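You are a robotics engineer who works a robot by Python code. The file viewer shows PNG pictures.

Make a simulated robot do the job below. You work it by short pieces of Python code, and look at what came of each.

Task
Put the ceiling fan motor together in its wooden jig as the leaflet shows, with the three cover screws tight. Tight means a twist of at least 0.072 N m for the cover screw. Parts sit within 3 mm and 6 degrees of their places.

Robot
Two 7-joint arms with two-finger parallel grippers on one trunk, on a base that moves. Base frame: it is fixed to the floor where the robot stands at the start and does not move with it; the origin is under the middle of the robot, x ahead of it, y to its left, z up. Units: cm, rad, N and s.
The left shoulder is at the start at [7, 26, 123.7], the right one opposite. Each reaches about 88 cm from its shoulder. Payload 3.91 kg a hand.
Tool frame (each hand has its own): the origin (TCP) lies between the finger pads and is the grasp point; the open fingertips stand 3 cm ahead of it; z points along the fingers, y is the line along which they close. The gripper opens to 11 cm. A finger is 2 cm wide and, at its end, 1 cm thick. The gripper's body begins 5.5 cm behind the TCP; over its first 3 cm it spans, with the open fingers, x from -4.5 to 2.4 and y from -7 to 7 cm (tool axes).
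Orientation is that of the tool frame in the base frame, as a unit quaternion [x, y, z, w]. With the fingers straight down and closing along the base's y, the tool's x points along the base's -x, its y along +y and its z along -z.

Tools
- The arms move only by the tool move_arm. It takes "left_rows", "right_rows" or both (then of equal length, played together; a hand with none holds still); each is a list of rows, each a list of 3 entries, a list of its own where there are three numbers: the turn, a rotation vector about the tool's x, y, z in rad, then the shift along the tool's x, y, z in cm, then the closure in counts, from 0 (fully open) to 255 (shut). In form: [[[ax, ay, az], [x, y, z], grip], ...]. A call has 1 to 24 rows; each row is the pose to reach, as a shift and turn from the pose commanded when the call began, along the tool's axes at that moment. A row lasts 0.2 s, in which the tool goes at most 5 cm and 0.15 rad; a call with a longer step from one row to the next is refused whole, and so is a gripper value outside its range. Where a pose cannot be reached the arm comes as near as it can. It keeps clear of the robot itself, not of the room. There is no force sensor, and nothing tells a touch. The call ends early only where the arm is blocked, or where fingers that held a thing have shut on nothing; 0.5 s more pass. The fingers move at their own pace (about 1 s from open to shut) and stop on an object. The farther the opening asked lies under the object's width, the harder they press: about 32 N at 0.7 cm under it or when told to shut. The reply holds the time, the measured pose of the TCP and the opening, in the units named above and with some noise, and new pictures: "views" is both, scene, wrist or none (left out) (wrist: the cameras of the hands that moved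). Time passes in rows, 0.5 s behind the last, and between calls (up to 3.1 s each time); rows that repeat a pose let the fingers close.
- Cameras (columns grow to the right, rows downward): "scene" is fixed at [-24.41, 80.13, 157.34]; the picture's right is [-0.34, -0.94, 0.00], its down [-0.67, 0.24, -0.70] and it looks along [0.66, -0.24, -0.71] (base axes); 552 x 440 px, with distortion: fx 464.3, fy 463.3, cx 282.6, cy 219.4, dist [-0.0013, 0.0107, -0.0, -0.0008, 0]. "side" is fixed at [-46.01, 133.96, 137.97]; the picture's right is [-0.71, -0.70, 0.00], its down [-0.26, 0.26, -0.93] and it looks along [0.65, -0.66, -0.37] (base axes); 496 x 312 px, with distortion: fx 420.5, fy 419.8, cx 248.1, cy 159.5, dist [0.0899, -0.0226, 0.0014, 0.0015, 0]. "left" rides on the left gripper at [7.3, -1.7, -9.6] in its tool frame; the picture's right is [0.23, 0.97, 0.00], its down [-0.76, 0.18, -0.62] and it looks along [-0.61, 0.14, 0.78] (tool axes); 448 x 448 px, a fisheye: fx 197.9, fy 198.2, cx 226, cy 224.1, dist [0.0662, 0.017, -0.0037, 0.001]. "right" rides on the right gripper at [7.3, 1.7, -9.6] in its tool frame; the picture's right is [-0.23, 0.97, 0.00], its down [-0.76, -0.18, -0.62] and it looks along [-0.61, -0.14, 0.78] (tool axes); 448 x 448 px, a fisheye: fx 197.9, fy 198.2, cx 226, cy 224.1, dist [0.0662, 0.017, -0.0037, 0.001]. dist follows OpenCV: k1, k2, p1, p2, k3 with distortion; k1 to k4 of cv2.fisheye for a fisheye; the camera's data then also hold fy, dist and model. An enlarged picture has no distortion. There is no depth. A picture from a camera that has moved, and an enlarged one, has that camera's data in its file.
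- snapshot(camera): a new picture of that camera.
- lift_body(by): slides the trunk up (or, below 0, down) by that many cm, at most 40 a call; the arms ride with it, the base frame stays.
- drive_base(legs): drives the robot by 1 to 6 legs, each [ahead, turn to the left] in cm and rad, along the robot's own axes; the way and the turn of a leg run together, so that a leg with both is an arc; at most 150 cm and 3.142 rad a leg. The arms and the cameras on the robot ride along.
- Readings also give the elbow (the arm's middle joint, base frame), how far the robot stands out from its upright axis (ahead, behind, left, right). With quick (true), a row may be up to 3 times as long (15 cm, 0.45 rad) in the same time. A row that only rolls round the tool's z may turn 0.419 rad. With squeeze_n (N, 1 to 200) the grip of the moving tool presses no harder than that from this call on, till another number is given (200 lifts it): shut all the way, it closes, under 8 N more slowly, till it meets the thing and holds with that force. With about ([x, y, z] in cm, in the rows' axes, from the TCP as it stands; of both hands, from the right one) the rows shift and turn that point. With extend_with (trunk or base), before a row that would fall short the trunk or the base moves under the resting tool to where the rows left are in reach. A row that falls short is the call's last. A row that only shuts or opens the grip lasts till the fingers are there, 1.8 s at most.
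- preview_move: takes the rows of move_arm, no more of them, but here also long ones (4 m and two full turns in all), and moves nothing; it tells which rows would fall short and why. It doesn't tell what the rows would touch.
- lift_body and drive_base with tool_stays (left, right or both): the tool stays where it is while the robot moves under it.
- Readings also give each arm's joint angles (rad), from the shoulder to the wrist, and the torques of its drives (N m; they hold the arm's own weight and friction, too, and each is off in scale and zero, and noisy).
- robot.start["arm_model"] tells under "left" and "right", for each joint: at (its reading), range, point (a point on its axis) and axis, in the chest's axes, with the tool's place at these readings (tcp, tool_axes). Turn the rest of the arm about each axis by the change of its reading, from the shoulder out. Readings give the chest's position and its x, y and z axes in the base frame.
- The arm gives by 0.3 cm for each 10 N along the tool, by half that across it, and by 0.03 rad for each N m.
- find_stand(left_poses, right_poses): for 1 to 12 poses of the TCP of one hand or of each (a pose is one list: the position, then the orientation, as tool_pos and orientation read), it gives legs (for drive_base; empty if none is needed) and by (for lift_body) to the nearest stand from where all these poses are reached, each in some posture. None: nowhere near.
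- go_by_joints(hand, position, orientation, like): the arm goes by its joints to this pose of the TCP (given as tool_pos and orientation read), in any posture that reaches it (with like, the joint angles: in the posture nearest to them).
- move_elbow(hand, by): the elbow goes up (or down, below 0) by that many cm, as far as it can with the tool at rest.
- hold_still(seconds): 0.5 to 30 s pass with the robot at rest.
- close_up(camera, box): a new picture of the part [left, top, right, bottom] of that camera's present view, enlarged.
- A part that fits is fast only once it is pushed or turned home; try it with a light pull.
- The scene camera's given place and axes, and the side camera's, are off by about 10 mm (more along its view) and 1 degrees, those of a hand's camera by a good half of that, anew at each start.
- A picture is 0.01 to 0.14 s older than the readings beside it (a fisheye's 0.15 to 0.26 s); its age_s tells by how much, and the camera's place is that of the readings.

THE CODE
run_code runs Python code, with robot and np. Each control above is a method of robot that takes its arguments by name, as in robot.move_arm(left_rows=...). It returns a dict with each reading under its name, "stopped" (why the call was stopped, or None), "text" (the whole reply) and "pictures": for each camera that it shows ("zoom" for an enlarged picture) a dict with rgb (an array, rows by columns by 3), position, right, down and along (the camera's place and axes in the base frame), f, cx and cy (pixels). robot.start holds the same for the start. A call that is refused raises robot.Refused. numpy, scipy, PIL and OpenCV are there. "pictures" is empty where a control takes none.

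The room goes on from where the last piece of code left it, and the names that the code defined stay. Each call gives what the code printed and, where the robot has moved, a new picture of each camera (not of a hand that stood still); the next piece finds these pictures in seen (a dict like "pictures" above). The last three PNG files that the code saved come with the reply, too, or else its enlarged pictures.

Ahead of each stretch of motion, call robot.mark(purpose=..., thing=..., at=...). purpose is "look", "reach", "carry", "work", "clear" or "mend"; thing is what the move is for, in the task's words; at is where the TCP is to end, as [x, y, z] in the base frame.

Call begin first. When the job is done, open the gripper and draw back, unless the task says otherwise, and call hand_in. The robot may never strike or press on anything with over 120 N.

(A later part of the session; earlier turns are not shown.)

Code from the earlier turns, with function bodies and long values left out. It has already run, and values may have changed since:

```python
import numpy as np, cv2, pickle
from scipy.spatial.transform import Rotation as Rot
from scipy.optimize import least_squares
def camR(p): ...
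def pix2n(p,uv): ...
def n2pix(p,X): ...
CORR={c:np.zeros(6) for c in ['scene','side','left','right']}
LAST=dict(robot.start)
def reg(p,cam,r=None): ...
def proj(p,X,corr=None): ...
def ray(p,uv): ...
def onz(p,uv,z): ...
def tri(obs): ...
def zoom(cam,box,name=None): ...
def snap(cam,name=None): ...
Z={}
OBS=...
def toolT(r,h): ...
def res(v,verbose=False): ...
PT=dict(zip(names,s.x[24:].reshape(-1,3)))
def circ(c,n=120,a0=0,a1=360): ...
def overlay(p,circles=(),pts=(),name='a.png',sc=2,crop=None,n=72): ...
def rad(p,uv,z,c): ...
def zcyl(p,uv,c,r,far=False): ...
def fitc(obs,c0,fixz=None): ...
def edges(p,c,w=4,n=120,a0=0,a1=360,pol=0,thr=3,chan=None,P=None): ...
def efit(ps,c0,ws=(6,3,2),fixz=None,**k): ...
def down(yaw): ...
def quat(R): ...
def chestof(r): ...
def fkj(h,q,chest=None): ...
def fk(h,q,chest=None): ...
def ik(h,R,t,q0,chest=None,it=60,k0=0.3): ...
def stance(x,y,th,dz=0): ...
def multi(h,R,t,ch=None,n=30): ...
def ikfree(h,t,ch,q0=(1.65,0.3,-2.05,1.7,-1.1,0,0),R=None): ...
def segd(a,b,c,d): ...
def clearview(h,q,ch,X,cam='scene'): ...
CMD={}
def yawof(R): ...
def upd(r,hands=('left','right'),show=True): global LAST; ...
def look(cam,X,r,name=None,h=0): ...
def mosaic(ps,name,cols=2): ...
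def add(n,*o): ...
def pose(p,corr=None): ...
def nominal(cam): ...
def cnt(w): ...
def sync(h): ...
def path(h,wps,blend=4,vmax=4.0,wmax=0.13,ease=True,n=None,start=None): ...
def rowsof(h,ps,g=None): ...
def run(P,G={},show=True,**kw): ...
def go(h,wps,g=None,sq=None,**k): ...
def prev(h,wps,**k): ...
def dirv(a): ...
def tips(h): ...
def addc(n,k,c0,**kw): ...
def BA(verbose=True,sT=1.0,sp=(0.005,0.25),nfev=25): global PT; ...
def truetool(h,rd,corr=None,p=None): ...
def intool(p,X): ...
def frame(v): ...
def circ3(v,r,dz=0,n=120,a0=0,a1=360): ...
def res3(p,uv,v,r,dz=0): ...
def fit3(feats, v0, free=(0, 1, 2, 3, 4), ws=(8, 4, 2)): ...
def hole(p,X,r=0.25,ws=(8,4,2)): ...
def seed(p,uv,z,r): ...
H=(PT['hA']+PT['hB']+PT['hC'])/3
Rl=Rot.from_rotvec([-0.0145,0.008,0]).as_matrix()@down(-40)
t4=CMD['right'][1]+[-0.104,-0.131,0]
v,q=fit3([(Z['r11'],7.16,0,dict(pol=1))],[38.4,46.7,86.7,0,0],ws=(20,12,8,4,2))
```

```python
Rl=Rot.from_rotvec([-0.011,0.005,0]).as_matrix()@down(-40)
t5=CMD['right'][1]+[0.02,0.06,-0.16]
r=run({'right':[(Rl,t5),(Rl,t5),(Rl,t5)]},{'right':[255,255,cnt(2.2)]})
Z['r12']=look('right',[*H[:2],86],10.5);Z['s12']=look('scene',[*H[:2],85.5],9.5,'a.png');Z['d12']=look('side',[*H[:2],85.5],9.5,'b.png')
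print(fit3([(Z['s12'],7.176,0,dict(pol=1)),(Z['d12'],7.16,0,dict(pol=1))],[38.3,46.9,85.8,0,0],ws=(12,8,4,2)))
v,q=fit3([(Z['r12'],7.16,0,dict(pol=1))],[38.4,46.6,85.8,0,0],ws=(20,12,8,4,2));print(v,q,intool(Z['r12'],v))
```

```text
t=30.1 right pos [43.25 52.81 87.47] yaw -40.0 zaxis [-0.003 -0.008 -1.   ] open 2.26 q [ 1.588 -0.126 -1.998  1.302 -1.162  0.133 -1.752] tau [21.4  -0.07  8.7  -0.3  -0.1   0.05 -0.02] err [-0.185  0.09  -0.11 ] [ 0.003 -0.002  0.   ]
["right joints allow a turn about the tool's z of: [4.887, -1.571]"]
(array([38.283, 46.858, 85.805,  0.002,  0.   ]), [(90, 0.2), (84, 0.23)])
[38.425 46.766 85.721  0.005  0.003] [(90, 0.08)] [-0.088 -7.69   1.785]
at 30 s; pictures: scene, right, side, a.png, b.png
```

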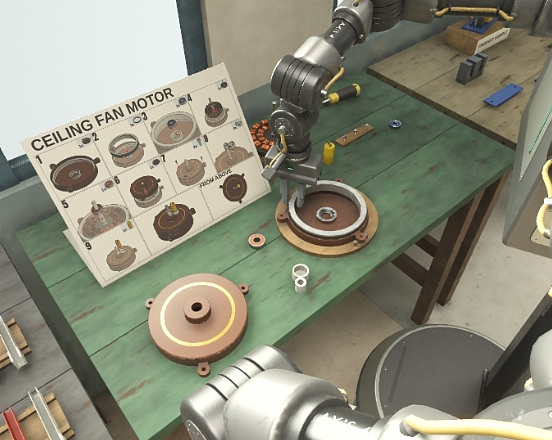

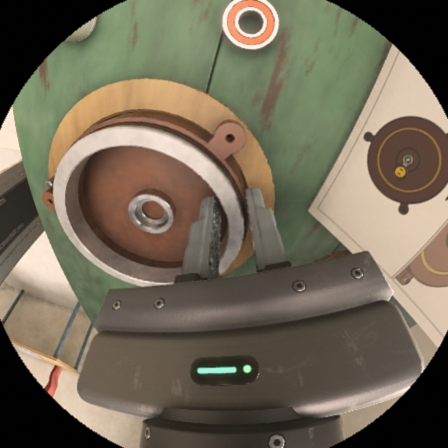

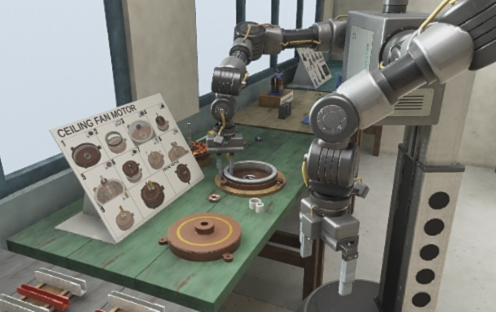

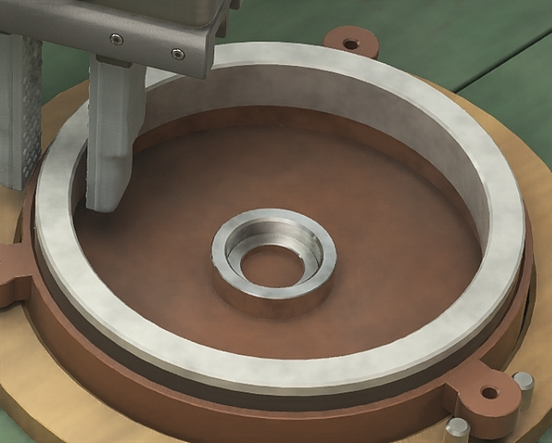

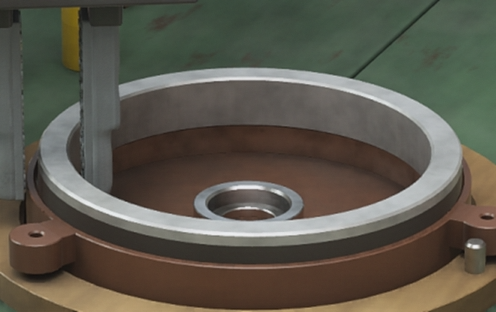

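```python
robot.mark(purpose='work',thing='rotor ring',at=[43.3,52.8,87.8])
R=down(-40); t6=t5+[0,0,0.3]
r=run({'right':[(R,t6),(R,t6),(R,t6-[0,0,.3]),(R,t6-[0,0,.6])]},{'right':[cnt(2.2),255]})
def ringpose():
    a=look('scene',[*H[:2],85.5],9.5);b=look('side',[*H[:2],85.5],9.5,'b.png')
    print(fit3([(a,7.176,0,dict(pol=1)),(b,7.16,0,dict(pol=1))],[38.3,46.9,85.8,0,0],ws=(8,4,2)))
ringpose()
r=run({'right':[(R,t6),(R,t6+[0,0,.3])]})
ringpose()
```

```text
t=31.5 right pos [43.4  52.76 87.77] yaw -40.1 zaxis [ 0.004  0.001 -1.   ] open 1.24 q [ 1.593 -0.12  -1.995  1.312 -1.161  0.126 -1.749] tau [15.17 -1.07  6.75  0.81  0.42  0.42  0.03] err [-0.035  0.04   0.49 ] [ 0.001 -0.004 -0.002]
["right joints allow a turn about the tool's z of: [4.887, -1.571]"]
(array([38.335, 46.861, 85.801,  0.001, -0.001]), [(88, 0.21), (83, 0.24)])
t=32.1 right pos [43.39 52.76 87.79] yaw -40.0 zaxis [ 0.004  0.001 -1.   ] open 1.24 q [ 1.597 -0.117 -1.991  1.325 -1.164  0.12  -1.742] tau [24.22 -0.1   9.98 -0.1  -0.11  0.13  0.08] err [-0.045  0.04  -0.39 ] [ 0.001 -0.004  0.   ]
["right joints allow a turn about the tool's z of: [4.887, -1.571]"]
(array([38.332, 46.859, 85.814,  0.001, -0.001]), [(88, 0.21), (84, 0.21)])
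at 32 s; pictures: scene, right, side, b.png
```

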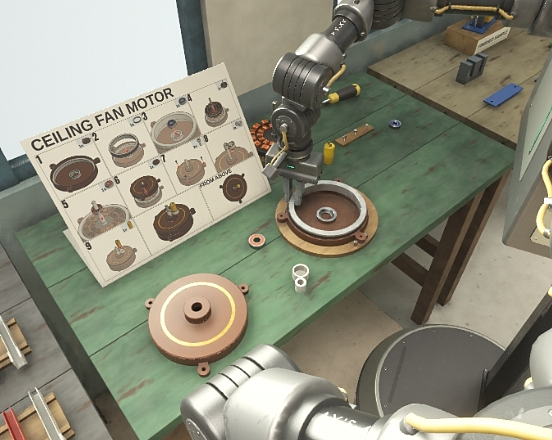

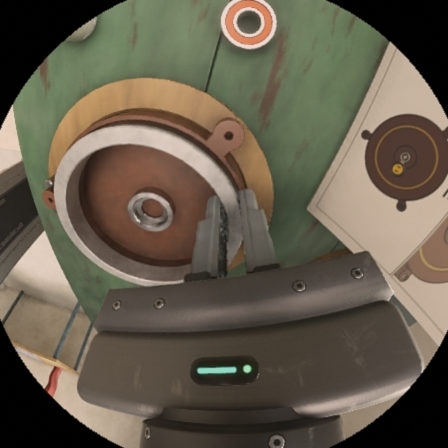

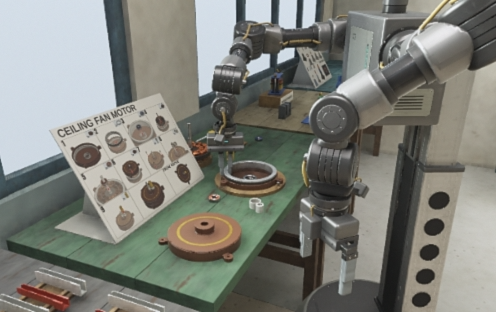

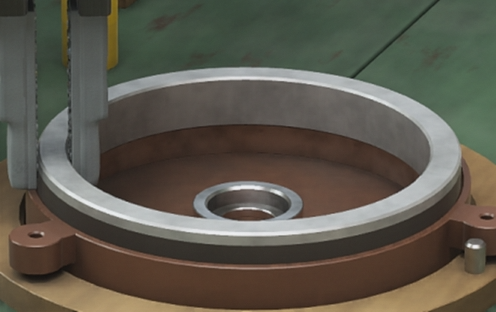

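```python
print('seat ledge',zcyl(Z['r10_s'],[(119,182),(240,330),(335,310)],PT['seat'],1.65,True))
robot.mark(purpose='clear',thing='rotor ring',at=[43.4,52.7,94])
r=run({'right':[(R,t6),(R,t6)]},{'right':[255,cnt(3)]},show=False)
robot.mark(purpose='reach',thing='lower (blue) bearing',at=[float(PT['blue'][0]),float(PT['blue'][1]),85.5])
b=PT['blue']
r=go('right',[(None,t6+[0,-1,7]),(down(-118),[b[0],b[1],94]),(None,[b[0],b[1],89])],g=cnt(5))
Z['r13_b']=look('right',b,2.2)
for n in('sc1','sc2','sc3'): Z['r13_'+n]=look('right',PT[n],1)
mosaic([Z['r13_'+n] for n in('b','sc1','sc2','sc3')],'a.png')
print([proj(Z['r13_'+n],PT[m]) for n,m in zip(('b','sc1','sc2','sc3'),('blue','sc1','sc2','sc3'))])
```

```text
seat ledge [82.532 82.657 82.659]
["right joints allow a turn about the tool's z of: [4.887, -1.571]"]
t=37.3 right pos [64.06 15.13 88.7 ] yaw -118.2 zaxis [-0.004  0.002 -1.   ] open 5.02 q [ 1.66   1.061 -2.058  2.143 -1.196 -0.178 -0.803] tau [14.65 -0.73  8.53  1.87 -0.08  0.    0.1 ] err [-0.271 -0.19  -0.3  ] [ 0.002  0.004 -0.003]
["right joints allow a turn about the tool's z of: [3.665, -2.094]"]
[array([[214.18 , 227.992]]), array([[329.063, 320.508]]), array([[245.521, 247.442]]), array([[228.781, 232.417]])]
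at 37 s; pictures: scene, right, side, a.png
```

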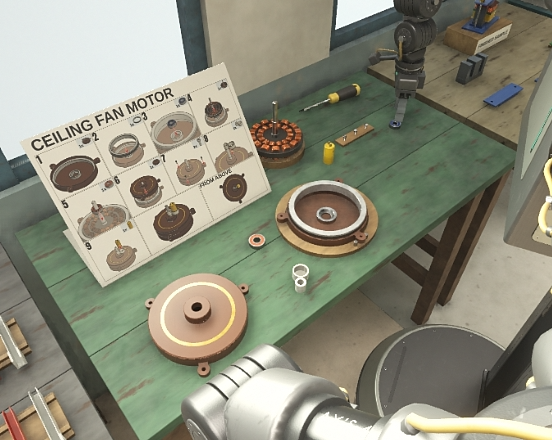

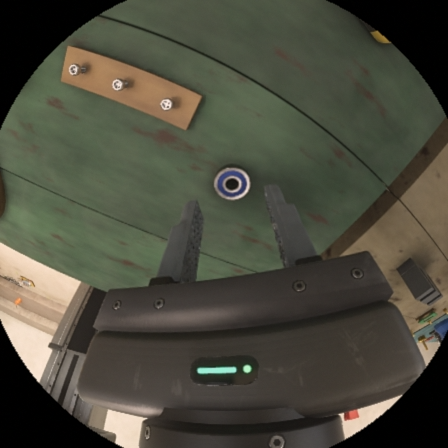

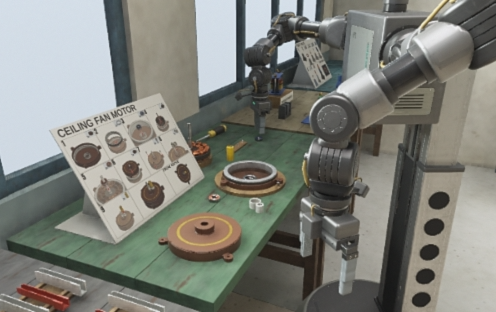

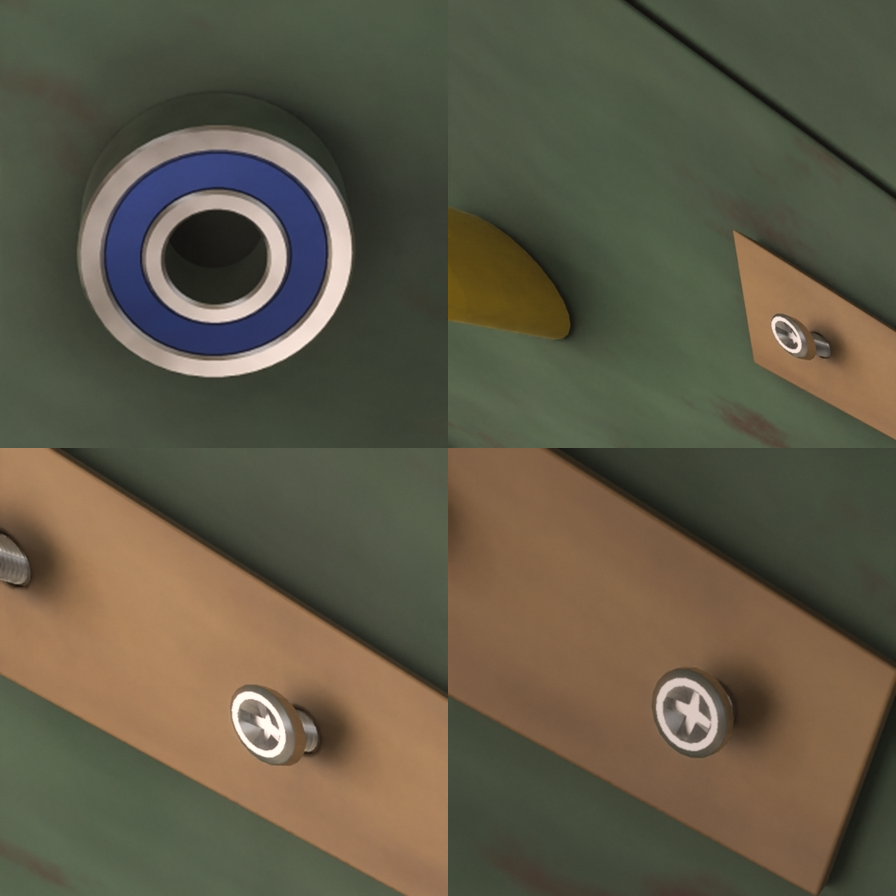

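```python
BL=dict(chan=[-1,0,1],pol=-1)
print(addc('blue','r13_b',seed(Z['r13_b'],(216,256),82.87,1.3),ws=(12,6,3,2),**BL))
add('sc1',('r13_sc1',(339.5,335)));add('sc2',('r13_sc2',(259,277)));add('sc3',('r13_sc3',(690,267)))
BA(False); print(CORR['right'],CORR[('right',LAST['clock'])],PT['blue'])
X=intool(Z['r13_b'],PT['blue']);print(X)
for r0,kw in((1.3,BL),(1.3,dict(pol=1)),(1.57,dict(pol=-1)),(.62,dict(pol=1))): print(efit([Z['r13_b']],[*PT['blue'],r0],ws=(6,3,2),fixz=PT['blue'][2],**kw))
print(zcyl(Z['r13_b'],[(216,91)],PT['blue'],1.6),zcyl(Z['r13_b'],[(214,267)],PT['blue'],.63,True))
print(truetool('right',LAST,p=Z['r13_b']))
H=(PT['hA']+PT['hB']+PT['hC'])/3; print(H,PT['seat'],np.linalg.norm(PT['hA']-H),np.linalg.norm(PT['sc1']-PT['sc3']))
```

```text
(array([64.1  , 15.023, 82.87 ,  1.288]), [(110, 0.007)])
cost 1170.0573000473807
[-0.    -0.002  0.005 -0.419 -0.402 -0.63 ] [-0.006  0.004  0.001 -0.11   0.57  -0.094] [63.995 15.567 83.043]
[0.263 0.11  5.693]
(array([63.994, 15.576, 83.043,  1.273]), [(105, 0.008)])
(array([63.976, 15.554, 83.043,  1.324]), [(82, 0.002)])
(array([63.972, 15.551, 83.043,  1.553]), [(115, 0.003)])
(array([63.994, 15.583, 83.043,  0.605]), [(102, 0.006)])
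[82.135] [82.069]
(array([[ 0.471,  0.882, -0.008],
       [ 0.882, -0.471, -0.004],
       [-0.007, -0.005, -1.   ]]), array([63.822, 15.409, 88.738]))
[38.283 46.881 84.748] [38.293 46.863 83.459] 9.999269235985274 12.84570187471744
at 37 s; pictures: none, as the robot has not moved
```

```python
OBS['sc3'][-1]=('r13_sc3',(242,267))
BA(False,nfev=50); print(CORR['right'],CORR[('right',LAST['clock'])],PT['blue'])
X=intool(Z['r13_b'],PT['blue']);print(X)
for r0,kw in((1.3,dict(pol=1)),(1.57,dict(pol=-1))): c=efit([Z['r13_b']],[*PT['blue'],r0],ws=(6,3,2),fixz=PT['blue'][2],**kw); print(c,intool(Z['r13_b'],c[0]))
print(zcyl(Z['r13_b'],[(216,91)],c[0],1.6),zcyl(Z['r13_b'],[(214,267)],c[0],.62,True))
print(truetool('right',LAST,p=Z['r13_b']))
H=(PT['hA']+PT['hB']+PT['hC'])/3; print(H,PT['seat'],np.linalg.norm(PT['hA']-H),np.linalg.norm(PT['sc1']-PT['sc3']))
print(rad(Z['r13_b'],[(77.5,250),(353,255)],PT['blue'][2]-.05,c[0]))
```

```text
cost 84.75975720119109
[ 0.002 -0.003  0.005 -0.404 -0.374 -0.648] [ 0.    -0.001  0.004  0.102  0.196 -0.005] [64.247 15.214 82.884]
[0.189 0.091 5.884]
(array([64.228, 15.19 , 82.884,  1.339]), [(83, 0.002)]) [0.159 0.086 5.884]
(array([64.225, 15.189, 82.884,  1.569]), [(115, 0.001)]) [0.157 0.084 5.884]
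[81.837] [81.858]
(array([[ 0.469,  0.883, -0.003],
       [ 0.883, -0.469,  0.002],
       [ 0.   , -0.004, -1.   ]]), array([64.097, 15.077, 88.769]))
[38.344 46.768 84.653] [38.354 46.752 83.358] 10.037415686824762 8.05897114294401
[1.603 1.594]
at 37 s; pictures: none, as the robot has not moved
```

```python
def resync(h):
    R,t=toolT(LAST,h); CMD[h]=(CMD[h][0],t)
resync('right'); R,t=CMD['right']
tb=t+R@np.array([0.157,0.085,5.884-2.47]); print(tb)
ps=path('right',[(None,tb)],vmax=1.8)
r=run({'right':ps+[ps[-1]]*2},{'right':[cnt(4.2)]*(len(ps)+1)+[255]})
def bluein(z0=2.47):
    R,t=toolT(LAST,'right'); p=look('right',t+R@[0,0,z0],2.6); R,t=truetool('right',LAST,p=p)
    v,q=fit3([(p,1.339,0,dict(pol=1)),(p,1.569,0,dict(pol=-1)),(p,.8,0,dict(pol=-1))][:2],[*(t+R@[0,0,z0]),0,0],free=(0,1,2),ws=(14,8,4,2)); print('blue',v,q,intool(p,v)); return p,v
p,v=bluein()
if LAST['right_opening']>2.8:
    robot.mark(purpose='carry',thing='lower (blue) bearing',at=[38.35,46.5,86.3])
    r=go('right',[(None,tb+[0,0,8]),(None,[38.35,46.55,93.5]),(None,[38.35,46.55,87.4])],vmax=3.5)
    p,v=bluein(); Z['r14']=p; Z['s14']=look('scene',[*H[:2],84],3);Z['d14']=look('side',[*H[:2],84],3)
    mosaic([Z['r14'],Z['s14'],Z['d14']],'a.png')
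```

```text
[64.209 15.229 85.286]
t=38.8 right pos [64.26 15.56 85.38] yaw -118.2 zaxis [-0.004 -0.    -1.   ] open 3.07 q [ 1.569  1.033 -2.065  2.072 -1.127 -0.229 -0.853] tau [13.99 -0.07  8.46  1.77  0.05 -0.08  0.05] err [0.051 0.331 0.094] [-0.     0.004 -0.003]
["right joints allow a turn about the tool's z of: [3.84, -2.094]"]
blue [64.125 15.234 82.966  0.     0.   ] [(95, 0.07), (96, 0.1)] [-0.181 -0.02   2.526]
t=42.7 right pos [38.33 46.81 87.52] yaw -118.2 zaxis [-0.     0.004 -1.   ] open 3.07 q [ 1.593 -0.077 -1.963  1.655 -1.173 -0.014 -0.113] tau [20.29  0.48  9.68  0.74 -0.04 -0.07  0.06] err [-0.02  0.26  0.12] [ 0.004  0.    -0.004]
["right joints allow a turn about the tool's z of: [3.142, -3.142]"]
blue [37.993 46.367 84.723  0.     0.   ] [(100, 0.22), (2, 1.32)] [-0.387 -0.039  2.897]
at 43 s; pictures: scene, right, side, a.png
```

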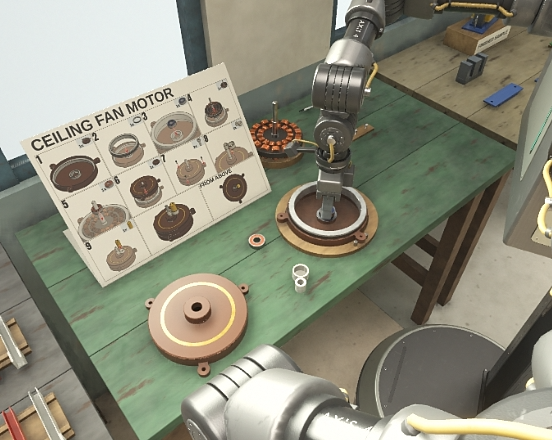

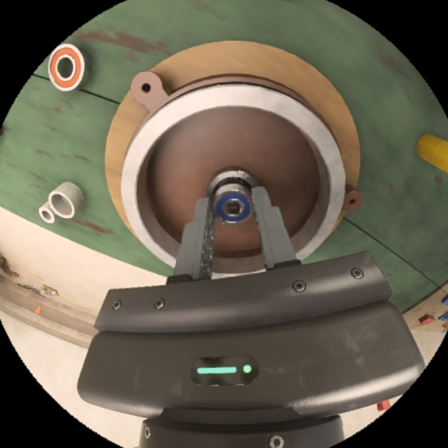

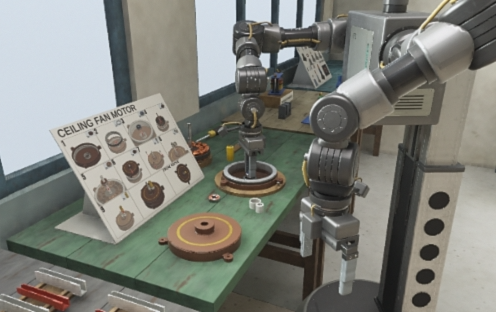

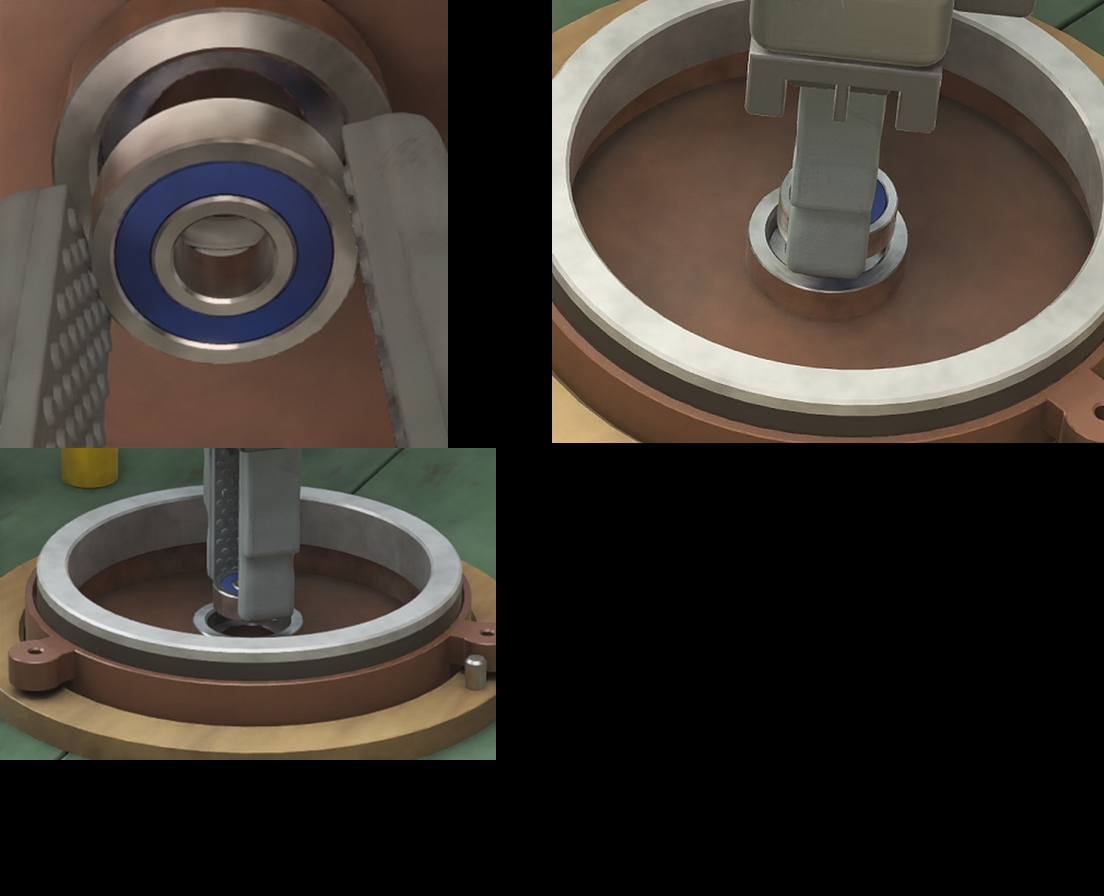

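```python
def localize(h,feats,d0=(0,0,0),ws=(25,14,7,3),sr=0.004,verbose=True):
    # feats: (picture,[x,y,z,r],kw)
    key=(h,feats[0][0]['read']['clock']); CORR[key]=np.r_[0,0,0,d0].astype(float)
    for w in ws:
        ob=[(p,edges(p,c,w,**{'n':60,**k}),c) for p,c,k in feats]; ob=[o for o in ob if len(o[1])]
        def f(x):
            CORR[key]=x; return np.concatenate([res3(p,e,[*c[:3],0,0],c[3])/np.sqrt(len(e)/4) for p,e,c in ob]+[x[:3]/sr*.5,x[3:]/.3*.5])
        CORR[key]=least_squares(f,CORR[key].copy(),loss='soft_l1',f_scale=.3,x_scale=[.003]*3+[.1]*3).x
    if verbose: print('loc',CORR[key],[(len(e),round(float(np.median(np.abs(res3(p,e,[*c[:3],0,0],c[3])))),2)) for p,e,c in ob])
    return truetool(h,feats[0][0]['read'],p=feats[0][0])
SEAT=dict(chan=[-.3,.5,.8],pol=-1); OR=dict(chan=[1,0,-1],pol=-1)
Z['r14B']=look('right',PT['hB'],1.5);Z['r14C']=look('right',PT['hC'],1.5);Z['r14o']=look('right',PT['orange'],2.2);Z['r14k']=look('right',(PT['clipS']+PT['clipL'])/2,3.5)
fe=[(Z['r14B'],[*PT['hB'],.26],dict(pol=1)),(Z['r14C'],[*PT['hC'],.26],dict(pol=1)),(Z['r14o'],[*PT['orange'],1.44],OR),(Z['r14'],[*PT['seat'],2.18],dict(a0=0,a1=125,**SEAT))]
T=localize('right',fe,(0,.2,0));print(T)
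v,q=fit3([(Z['r14'],1.339,0,dict(pol=1,chan=[1,.5,-.5])),(Z['r14'],.82,0,dict(pol=-1,chan=[1,.5,-.5]))],[*(T[1]+T[0]@[-.18,0,2.53]),0,0],free=(0,1),ws=(14,8,4,2)); print(v,q,intool(Z['r14'],v),v[:3]-PT['seat'])
cs=[[*v[:3],1.57],[*v[:3],1.339],[*v[:2],v[2]-.96,1.6],[*PT['seat'],2.18]]
overlay(Z['r14'],cs,name='a.png');overlay(Z['s14'],cs,name='b.png',sc=4,crop=[170,130,390,340])
mosaic([Z['r14B'],Z['r14C'],Z['r14o'],Z['r14k']],'c.png')
```

```text
loc [ 0.004  0.    -0.005  0.059  0.054  0.007] [(43, 0.95), (60, 0.35), (60, 0.54), (57, 0.77)]
(array([[ 0.476,  0.88 ,  0.002],
       [ 0.88 , -0.476,  0.007],
       [ 0.007, -0.002, -1.   ]]), array([38.236, 46.796, 87.607]))
[38.174 46.731 85.076  0.     0.   ] [(29, 0.43), (57, 0.77)] [-0.105 -0.018  2.531] [-0.18  -0.021  1.718]
at 43 s; pictures: a.png, b.png, c.png
```

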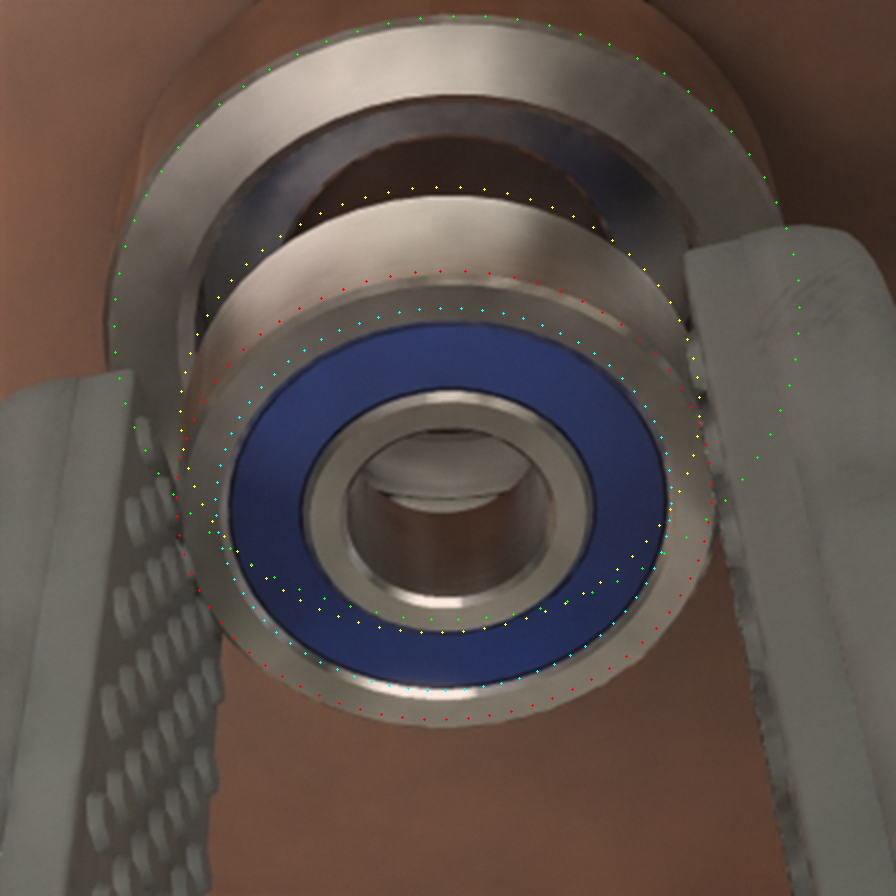

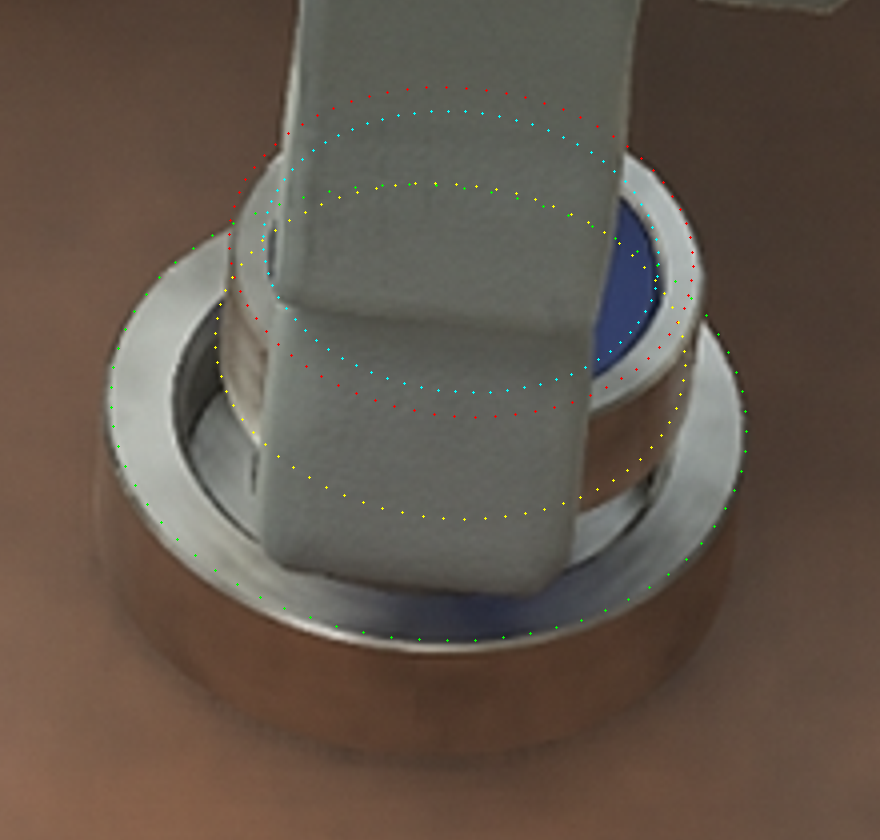

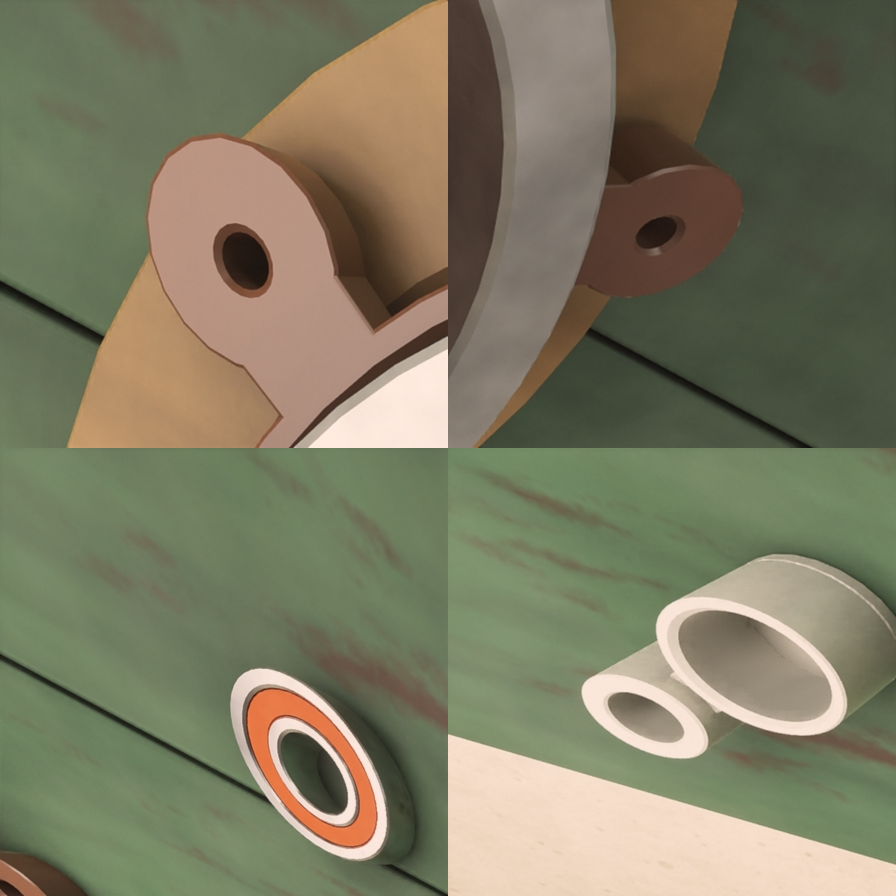

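```python
R,t=CMD['right']; t7=t+[0.195,0.05,0]
r=run({'right':[(R,t7-[0,0,d]) for d in(.2,.5,.85,1.17)]})
def loch(h,d0=(0,0,0),which='BCo'):
    fe=[]
    for n in which:
        if n=='o': fe.append((look(h,PT['orange'],2.2),[*PT['orange'],1.44],OR))
        else: fe.append((look(h,PT['h'+n],1.5),[*PT['h'+n],.25],dict(pol=1)))
    return localize(h,fe,d0)
T=loch('right',(0,.1,0));print(T[1])
p=look('right',[*H[:2],83.7],2.6);overlay(p,[[*PT['seat'],2.18],[*PT['seat'][:2],T[1][2]-2.53,1.57]],name='a.png')
look('scene',[*H[:2],84],3,'b.png');
```

```text
t=44.0 right pos [38.48 47.03 86.52] yaw -118.0 zaxis [-0.002  0.003 -1.   ] open 3.07 q [ 1.573 -0.075 -1.977  1.635 -1.159 -0.026 -0.134] tau [19.84  1.42  8.53  0.2  -0.72 -0.32  0.  ] err [-0.065  0.43   0.29 ] [0.003 0.002 0.   ]
["right joints allow a turn about the tool's z of: [3.142, -3.142]"]
loc [ 0.01  -0.001 -0.004  0.079 -0.06   0.236] [(33, 0.9), (60, 0.21), (60, 0.37)]
[38.44  46.85  86.627]
at 44 s; pictures: scene, right, side, a.png, b.png
```

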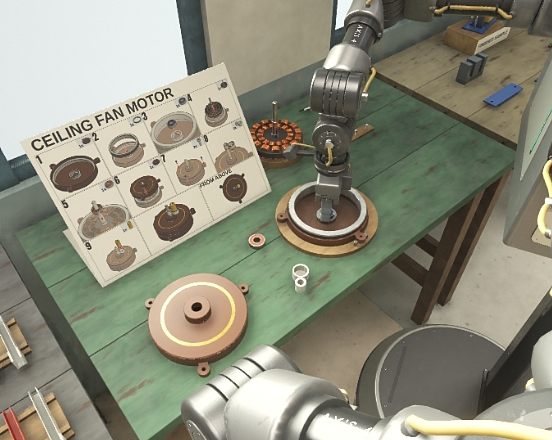

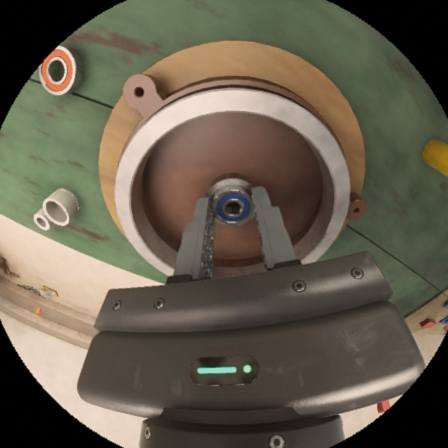

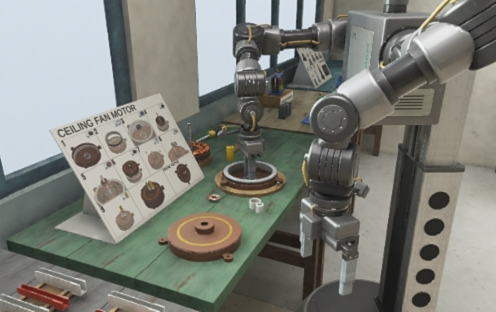

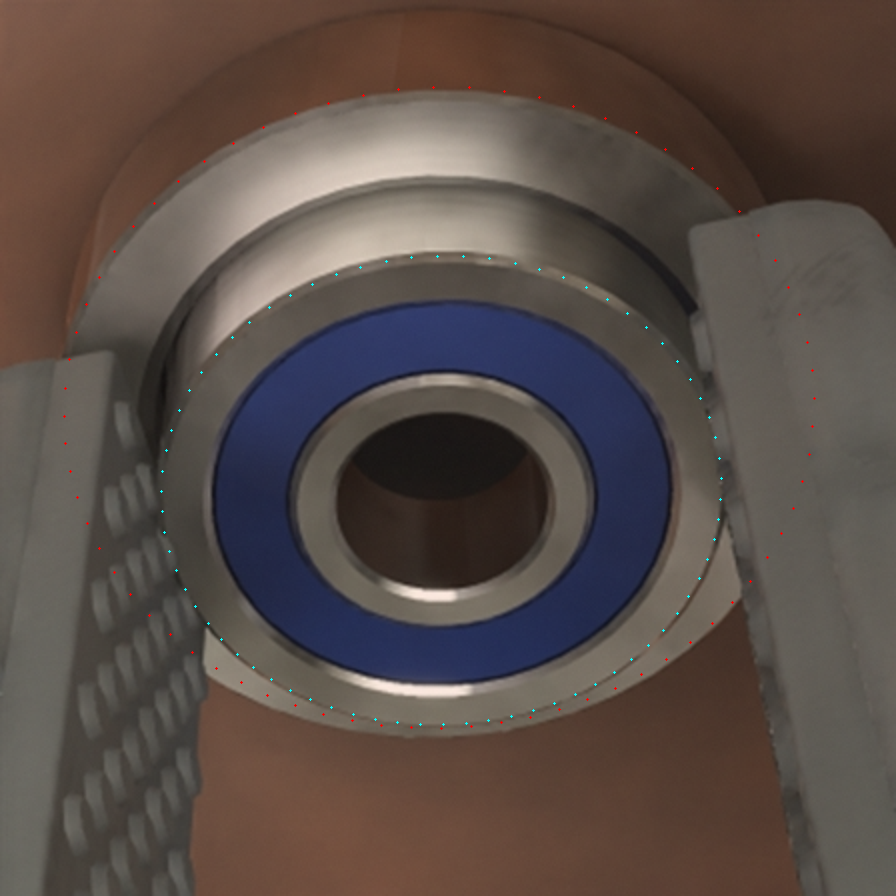

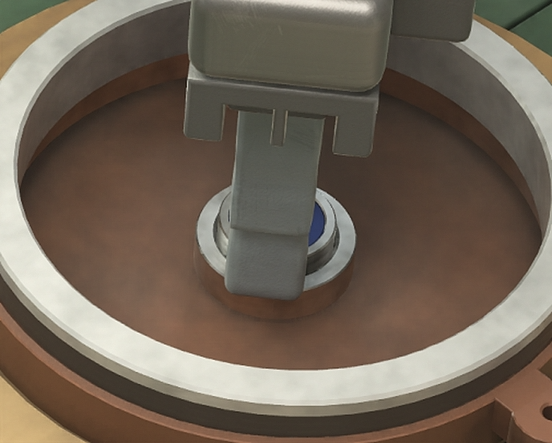

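```python
R,t=CMD['right']; t8=t+[-0.02,-0.06,-0.12]
r=run({'right':[(R,t8),(R,t8),(R,t8)]},{'right':[255,255,cnt(3.8)]})
T=loch('right',(0,.1,0));print(T[1])
p=look('right',[*H[:2],83.7],2.6)
v,q=fit3([(p,1.288,0,BL)],[*PT['seat'][:2],83.75,0,0],free=(2,),ws=(25,14,8,4,2)); print(v,q)
v,q=fit3([(p,1.288,0,BL)],v,free=(0,1,2),ws=(8,4,2)); print(v,q,intool(p,v))
overlay(p,[[*PT['seat'],2.18],[*v[:3],1.57]],name='a.png')
s=look('scene',[*H[:2],84],3);overlay(s,[[*PT['seat'],2.18],[*v[:3],1.57]],name='b.png',sc=4,crop=[170,130,390,340])
```

```text
t=44.9 right pos [38.79 46.86 86.56] yaw -118.2 zaxis [-0.001  0.002 -1.   ] open 3.76 q [ 1.573 -0.072 -1.977  1.637 -1.159 -0.028 -0.136] tau [19.02  0.48  7.83  0.07 -0.56 -0.15  0.15] err [0.265 0.32  0.45 ] [ 0.002  0.001 -0.003]
["right joints allow a turn about the tool's z of: [3.142, -3.142]"]
loc [ 0.009 -0.003 -0.003 -0.091 -0.019  0.162] [(30, 0.78), (60, 0.19), (60, 0.4)]
[38.5   46.8   86.526]
[38.354 46.752 83.685  0.     0.   ] [(90, 0.41)]
[38.367 46.763 83.708  0.     0.   ] [(90, 0.25)] [-0.133 -0.081  2.817]
at 45 s; pictures: scene, right, side, a.png, b.png
```

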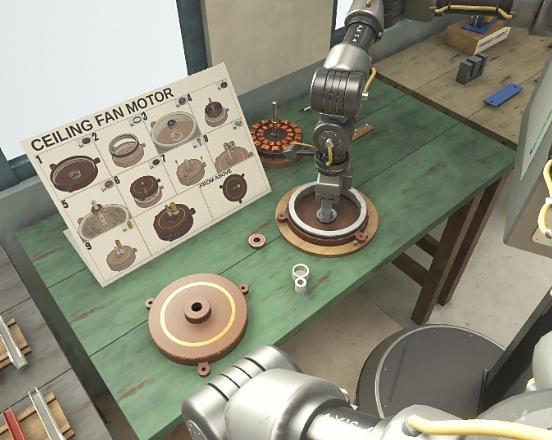

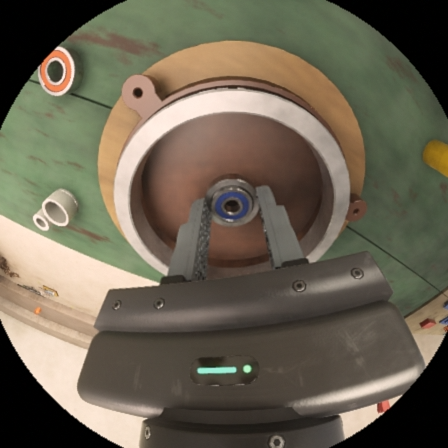

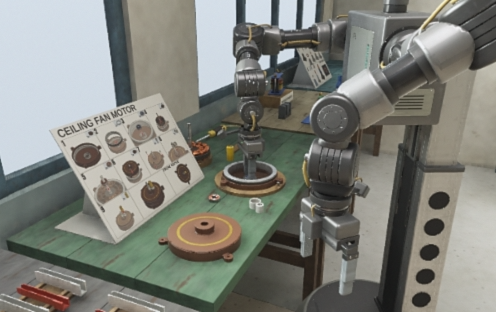

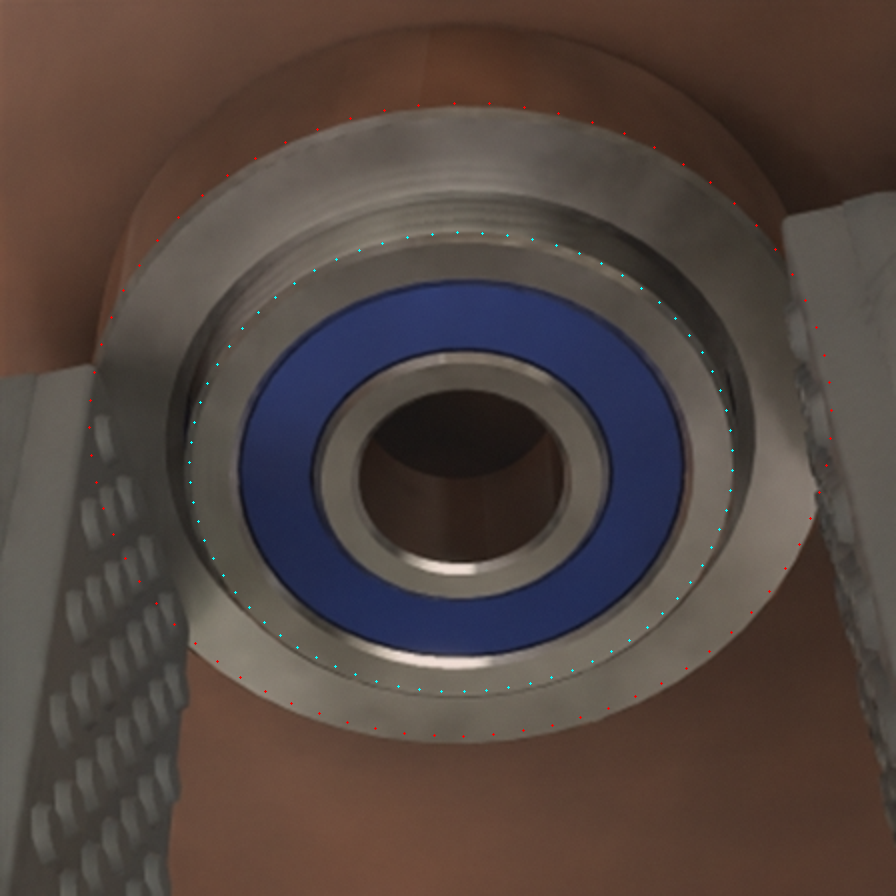

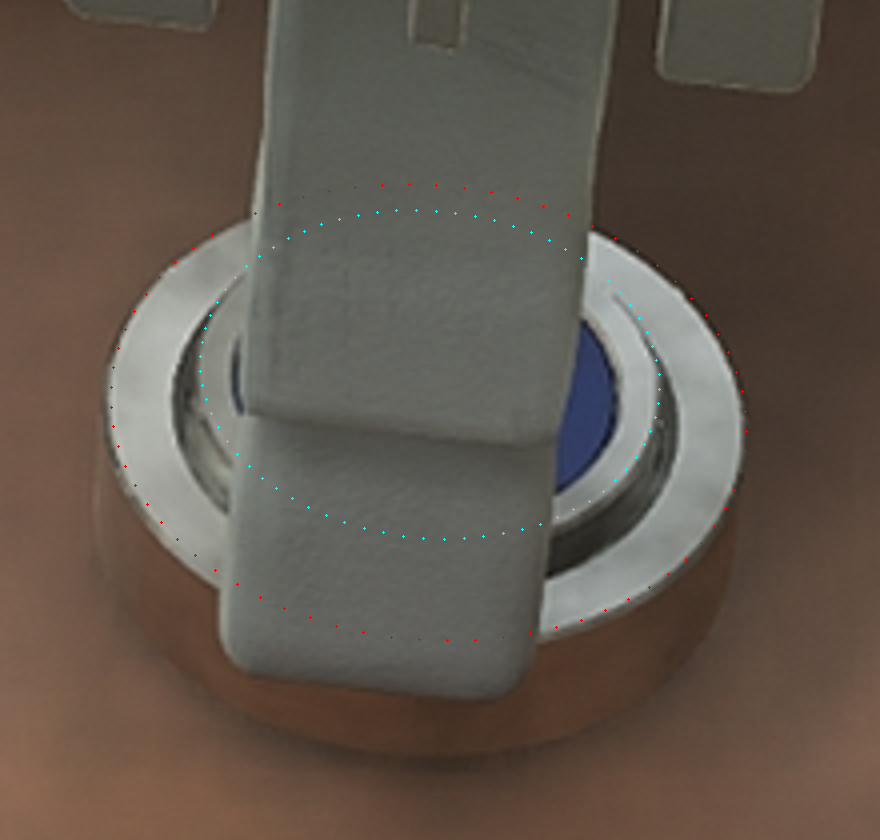

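```python
robot.mark(purpose='work',thing='lower (blue) bearing',at=[38.4,46.8,86.5])
t9=t8+R@np.array([-0.03,-0.08,0])+[0,0,0.33]
r=run({'right':[(R,t9),(R,t9),(R,t9),(R,t9-[0,0,.3]),(R,t9-[0,0,.55])]},{'right':[cnt(3.8),cnt(3.8),255]})
def bluez():
    T=loch('right',(0,0,0.1));print(T[1])
    p=look('right',[*H[:2],83.7],2.6,'a.png')
    v,q=fit3([(p,1.288,0,BL)],[*PT['seat'][:2],83.75,0,0],free=(2,),ws=(25,14,8,4,2)); print(v,q,intool(p,v))
bluez()
r=run({'right':[(R,t9),(R,t9+[0,0,.25])]})
bluez()
```

```text
t=46.5 right pos [38.55 46.92 86.5 ] yaw -118.2 zaxis [ 0.002  0.001 -1.   ] open 3.07 q [ 1.573 -0.079 -1.977  1.63  -1.164 -0.024 -0.136] tau [16.33  0.25  6.43 -0.23 -0.12 -0.38  0.09] err [0.11  0.369 0.61 ] [ 0.001 -0.002 -0.003]
["right joints allow a turn about the tool's z of: [3.142, -3.142]"]
loc [ 0.011 -0.003 -0.005 -0.03  -0.043  0.041] [(30, 0.97), (60, 0.18), (60, 0.4)]
[38.417 46.775 86.543]
[38.354 46.752 83.657  0.     0.   ] [(73, 0.55)] [-0.091 -0.037  2.885]
t=47.3 right pos [38.62 46.81 86.87] yaw -118.2 zaxis [-0.002  0.003 -1.   ] open 3.07 q [ 1.578 -0.073 -1.97   1.641 -1.166 -0.021 -0.133] tau [21.33  1.13  9.25 -0.12 -0.48 -0.34  0.05] err [0.18  0.259 0.18 ] [ 0.003  0.002 -0.004]
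["right joints allow a turn about the tool's z of: [3.142, -3.142]"]
loc [-0.002 -0.027  0.006 -0.184  0.113  0.26 ] [(29, 0.87), (12, 0.7), (58, 0.39)]
[38.522 46.742 87.036]
[38.354 46.752 84.072  0.     0.   ] [(9, 0.61)] [-0.111 -0.214  2.959]
at 47 s; pictures: scene, right, side, a.png
```

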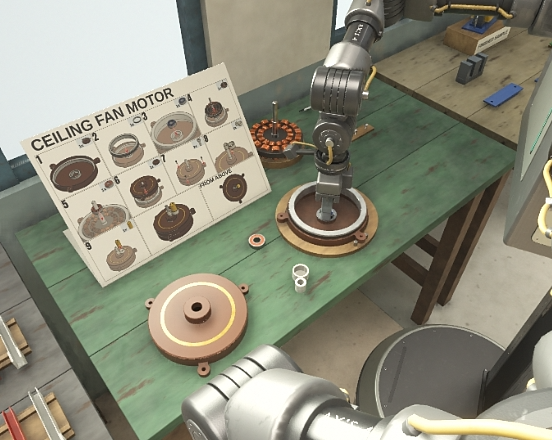

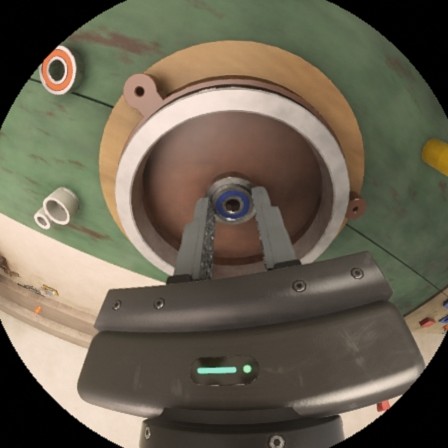

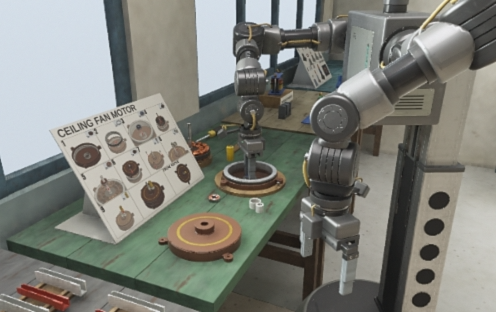

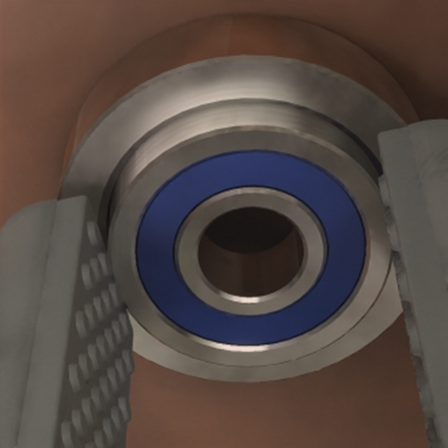

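```python
t9=t9+[-0.02,-0.03,0]
zs=[0.8,1.4,0.8,0.2,-0.1,-0.1, 0.9,0.9,0.3,-0.2,-0.65]
gs=[255]*5+[cnt(3.8)]*2+[cnt(1.3)]*4
r=run({'right':[(R,t9+[0,0,z]) for z in zs]},{'right':gs})
T=loch('right',(0,0,0.1));print(T[1])
look('right',[*H[:2],83.7],2.6,'a.png');look('scene',[*H[:2],84],3,'b.png');
```

```text
t=50.1 right pos [38.9  46.81 86.8 ] yaw -118.2 zaxis [ 0.004  0.005 -1.   ] open 1.26 q [ 1.573 -0.07  -1.97   1.634 -1.169 -0.026 -0.143] tau [12.28 -0.46  5.64  0.82  0.67  0.13  0.03] err [0.48  0.289 1.01 ] [ 0.005 -0.004 -0.003]
["right joints allow a turn about the tool's z of: [3.142, -3.142]"]
loc [ 0.008 -0.004 -0.005  0.008  0.032  0.086] [(30, 1.02), (60, 0.14), (60, 0.35)]
[38.718 46.737 86.794]
at 50 s; pictures: scene, right, side, a.png, b.png
```

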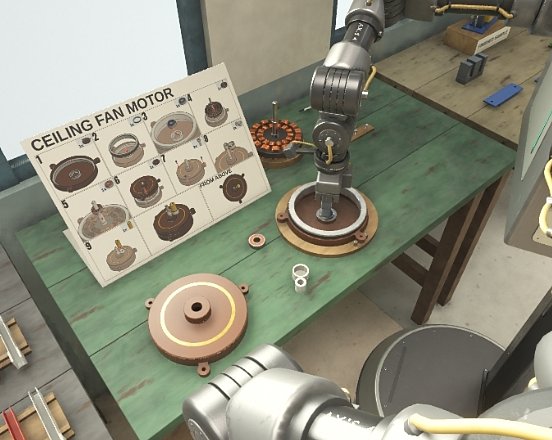

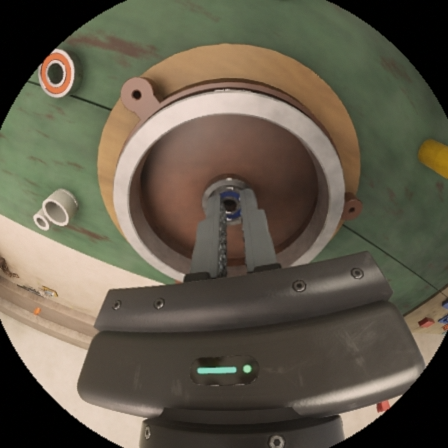

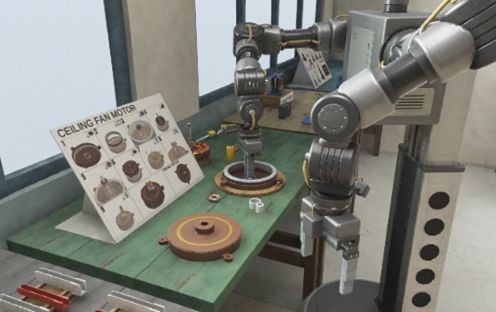

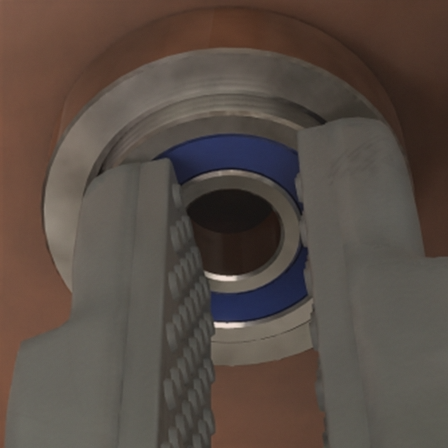

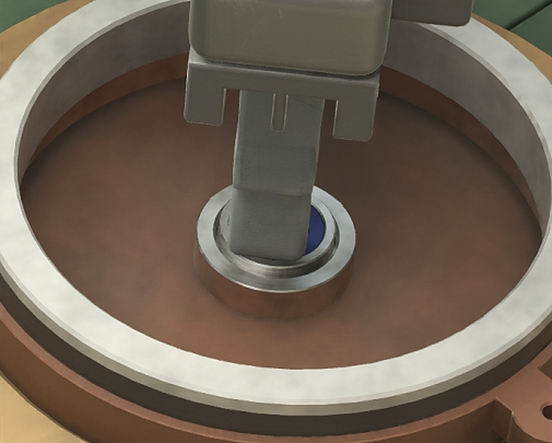

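```python
zs=[-.95,-.95,0.2,0.6,0.6,0.0,0.0,0.0,0.25]
gs=[cnt(1.3)]*4+[cnt(3.8)]*3+[255]*2
r=run({'right':[(R,t9+[0,0,z]) for z in zs]},{'right':gs})
T=loch('right',(0,0,0.1));print(T[1])
p=look('right',[*H[:2],83.7],2.6,'a.png');look('scene',[*H[:2],84],3,'b.png');
v,q=fit3([(p,1.288,0,BL)],[*PT['seat'][:2],83.75,0,0],free=(2,),ws=(25,14,8,4,2)); print(v,q,intool(p,v))
```

```text
t=53.2 right pos [38.42 46.91 86.94] yaw -118.2 zaxis [ 0.001 -0.002 -1.   ] open 3.08 q [ 1.576 -0.075 -1.963  1.635 -1.18  -0.021 -0.134] tau [20.6   0.05  9.3   0.56 -0.12 -0.12  0.14] err [-0.     0.389  0.25 ] [-0.002 -0.001 -0.003]
["right joints allow a turn about the tool's z of: [3.142, -3.142]"]
loc [ 0.004  0.    -0.003  0.027  0.032 -0.088] [(35, 1.04), (60, 0.24), (60, 0.22)]
[38.407 46.833 86.764]
[38.354 46.752 83.758  0.     0.   ] [(82, 0.32)] [-0.108 -0.007  3.005]
at 53 s; pictures: scene, right, side, a.png, b.png
```

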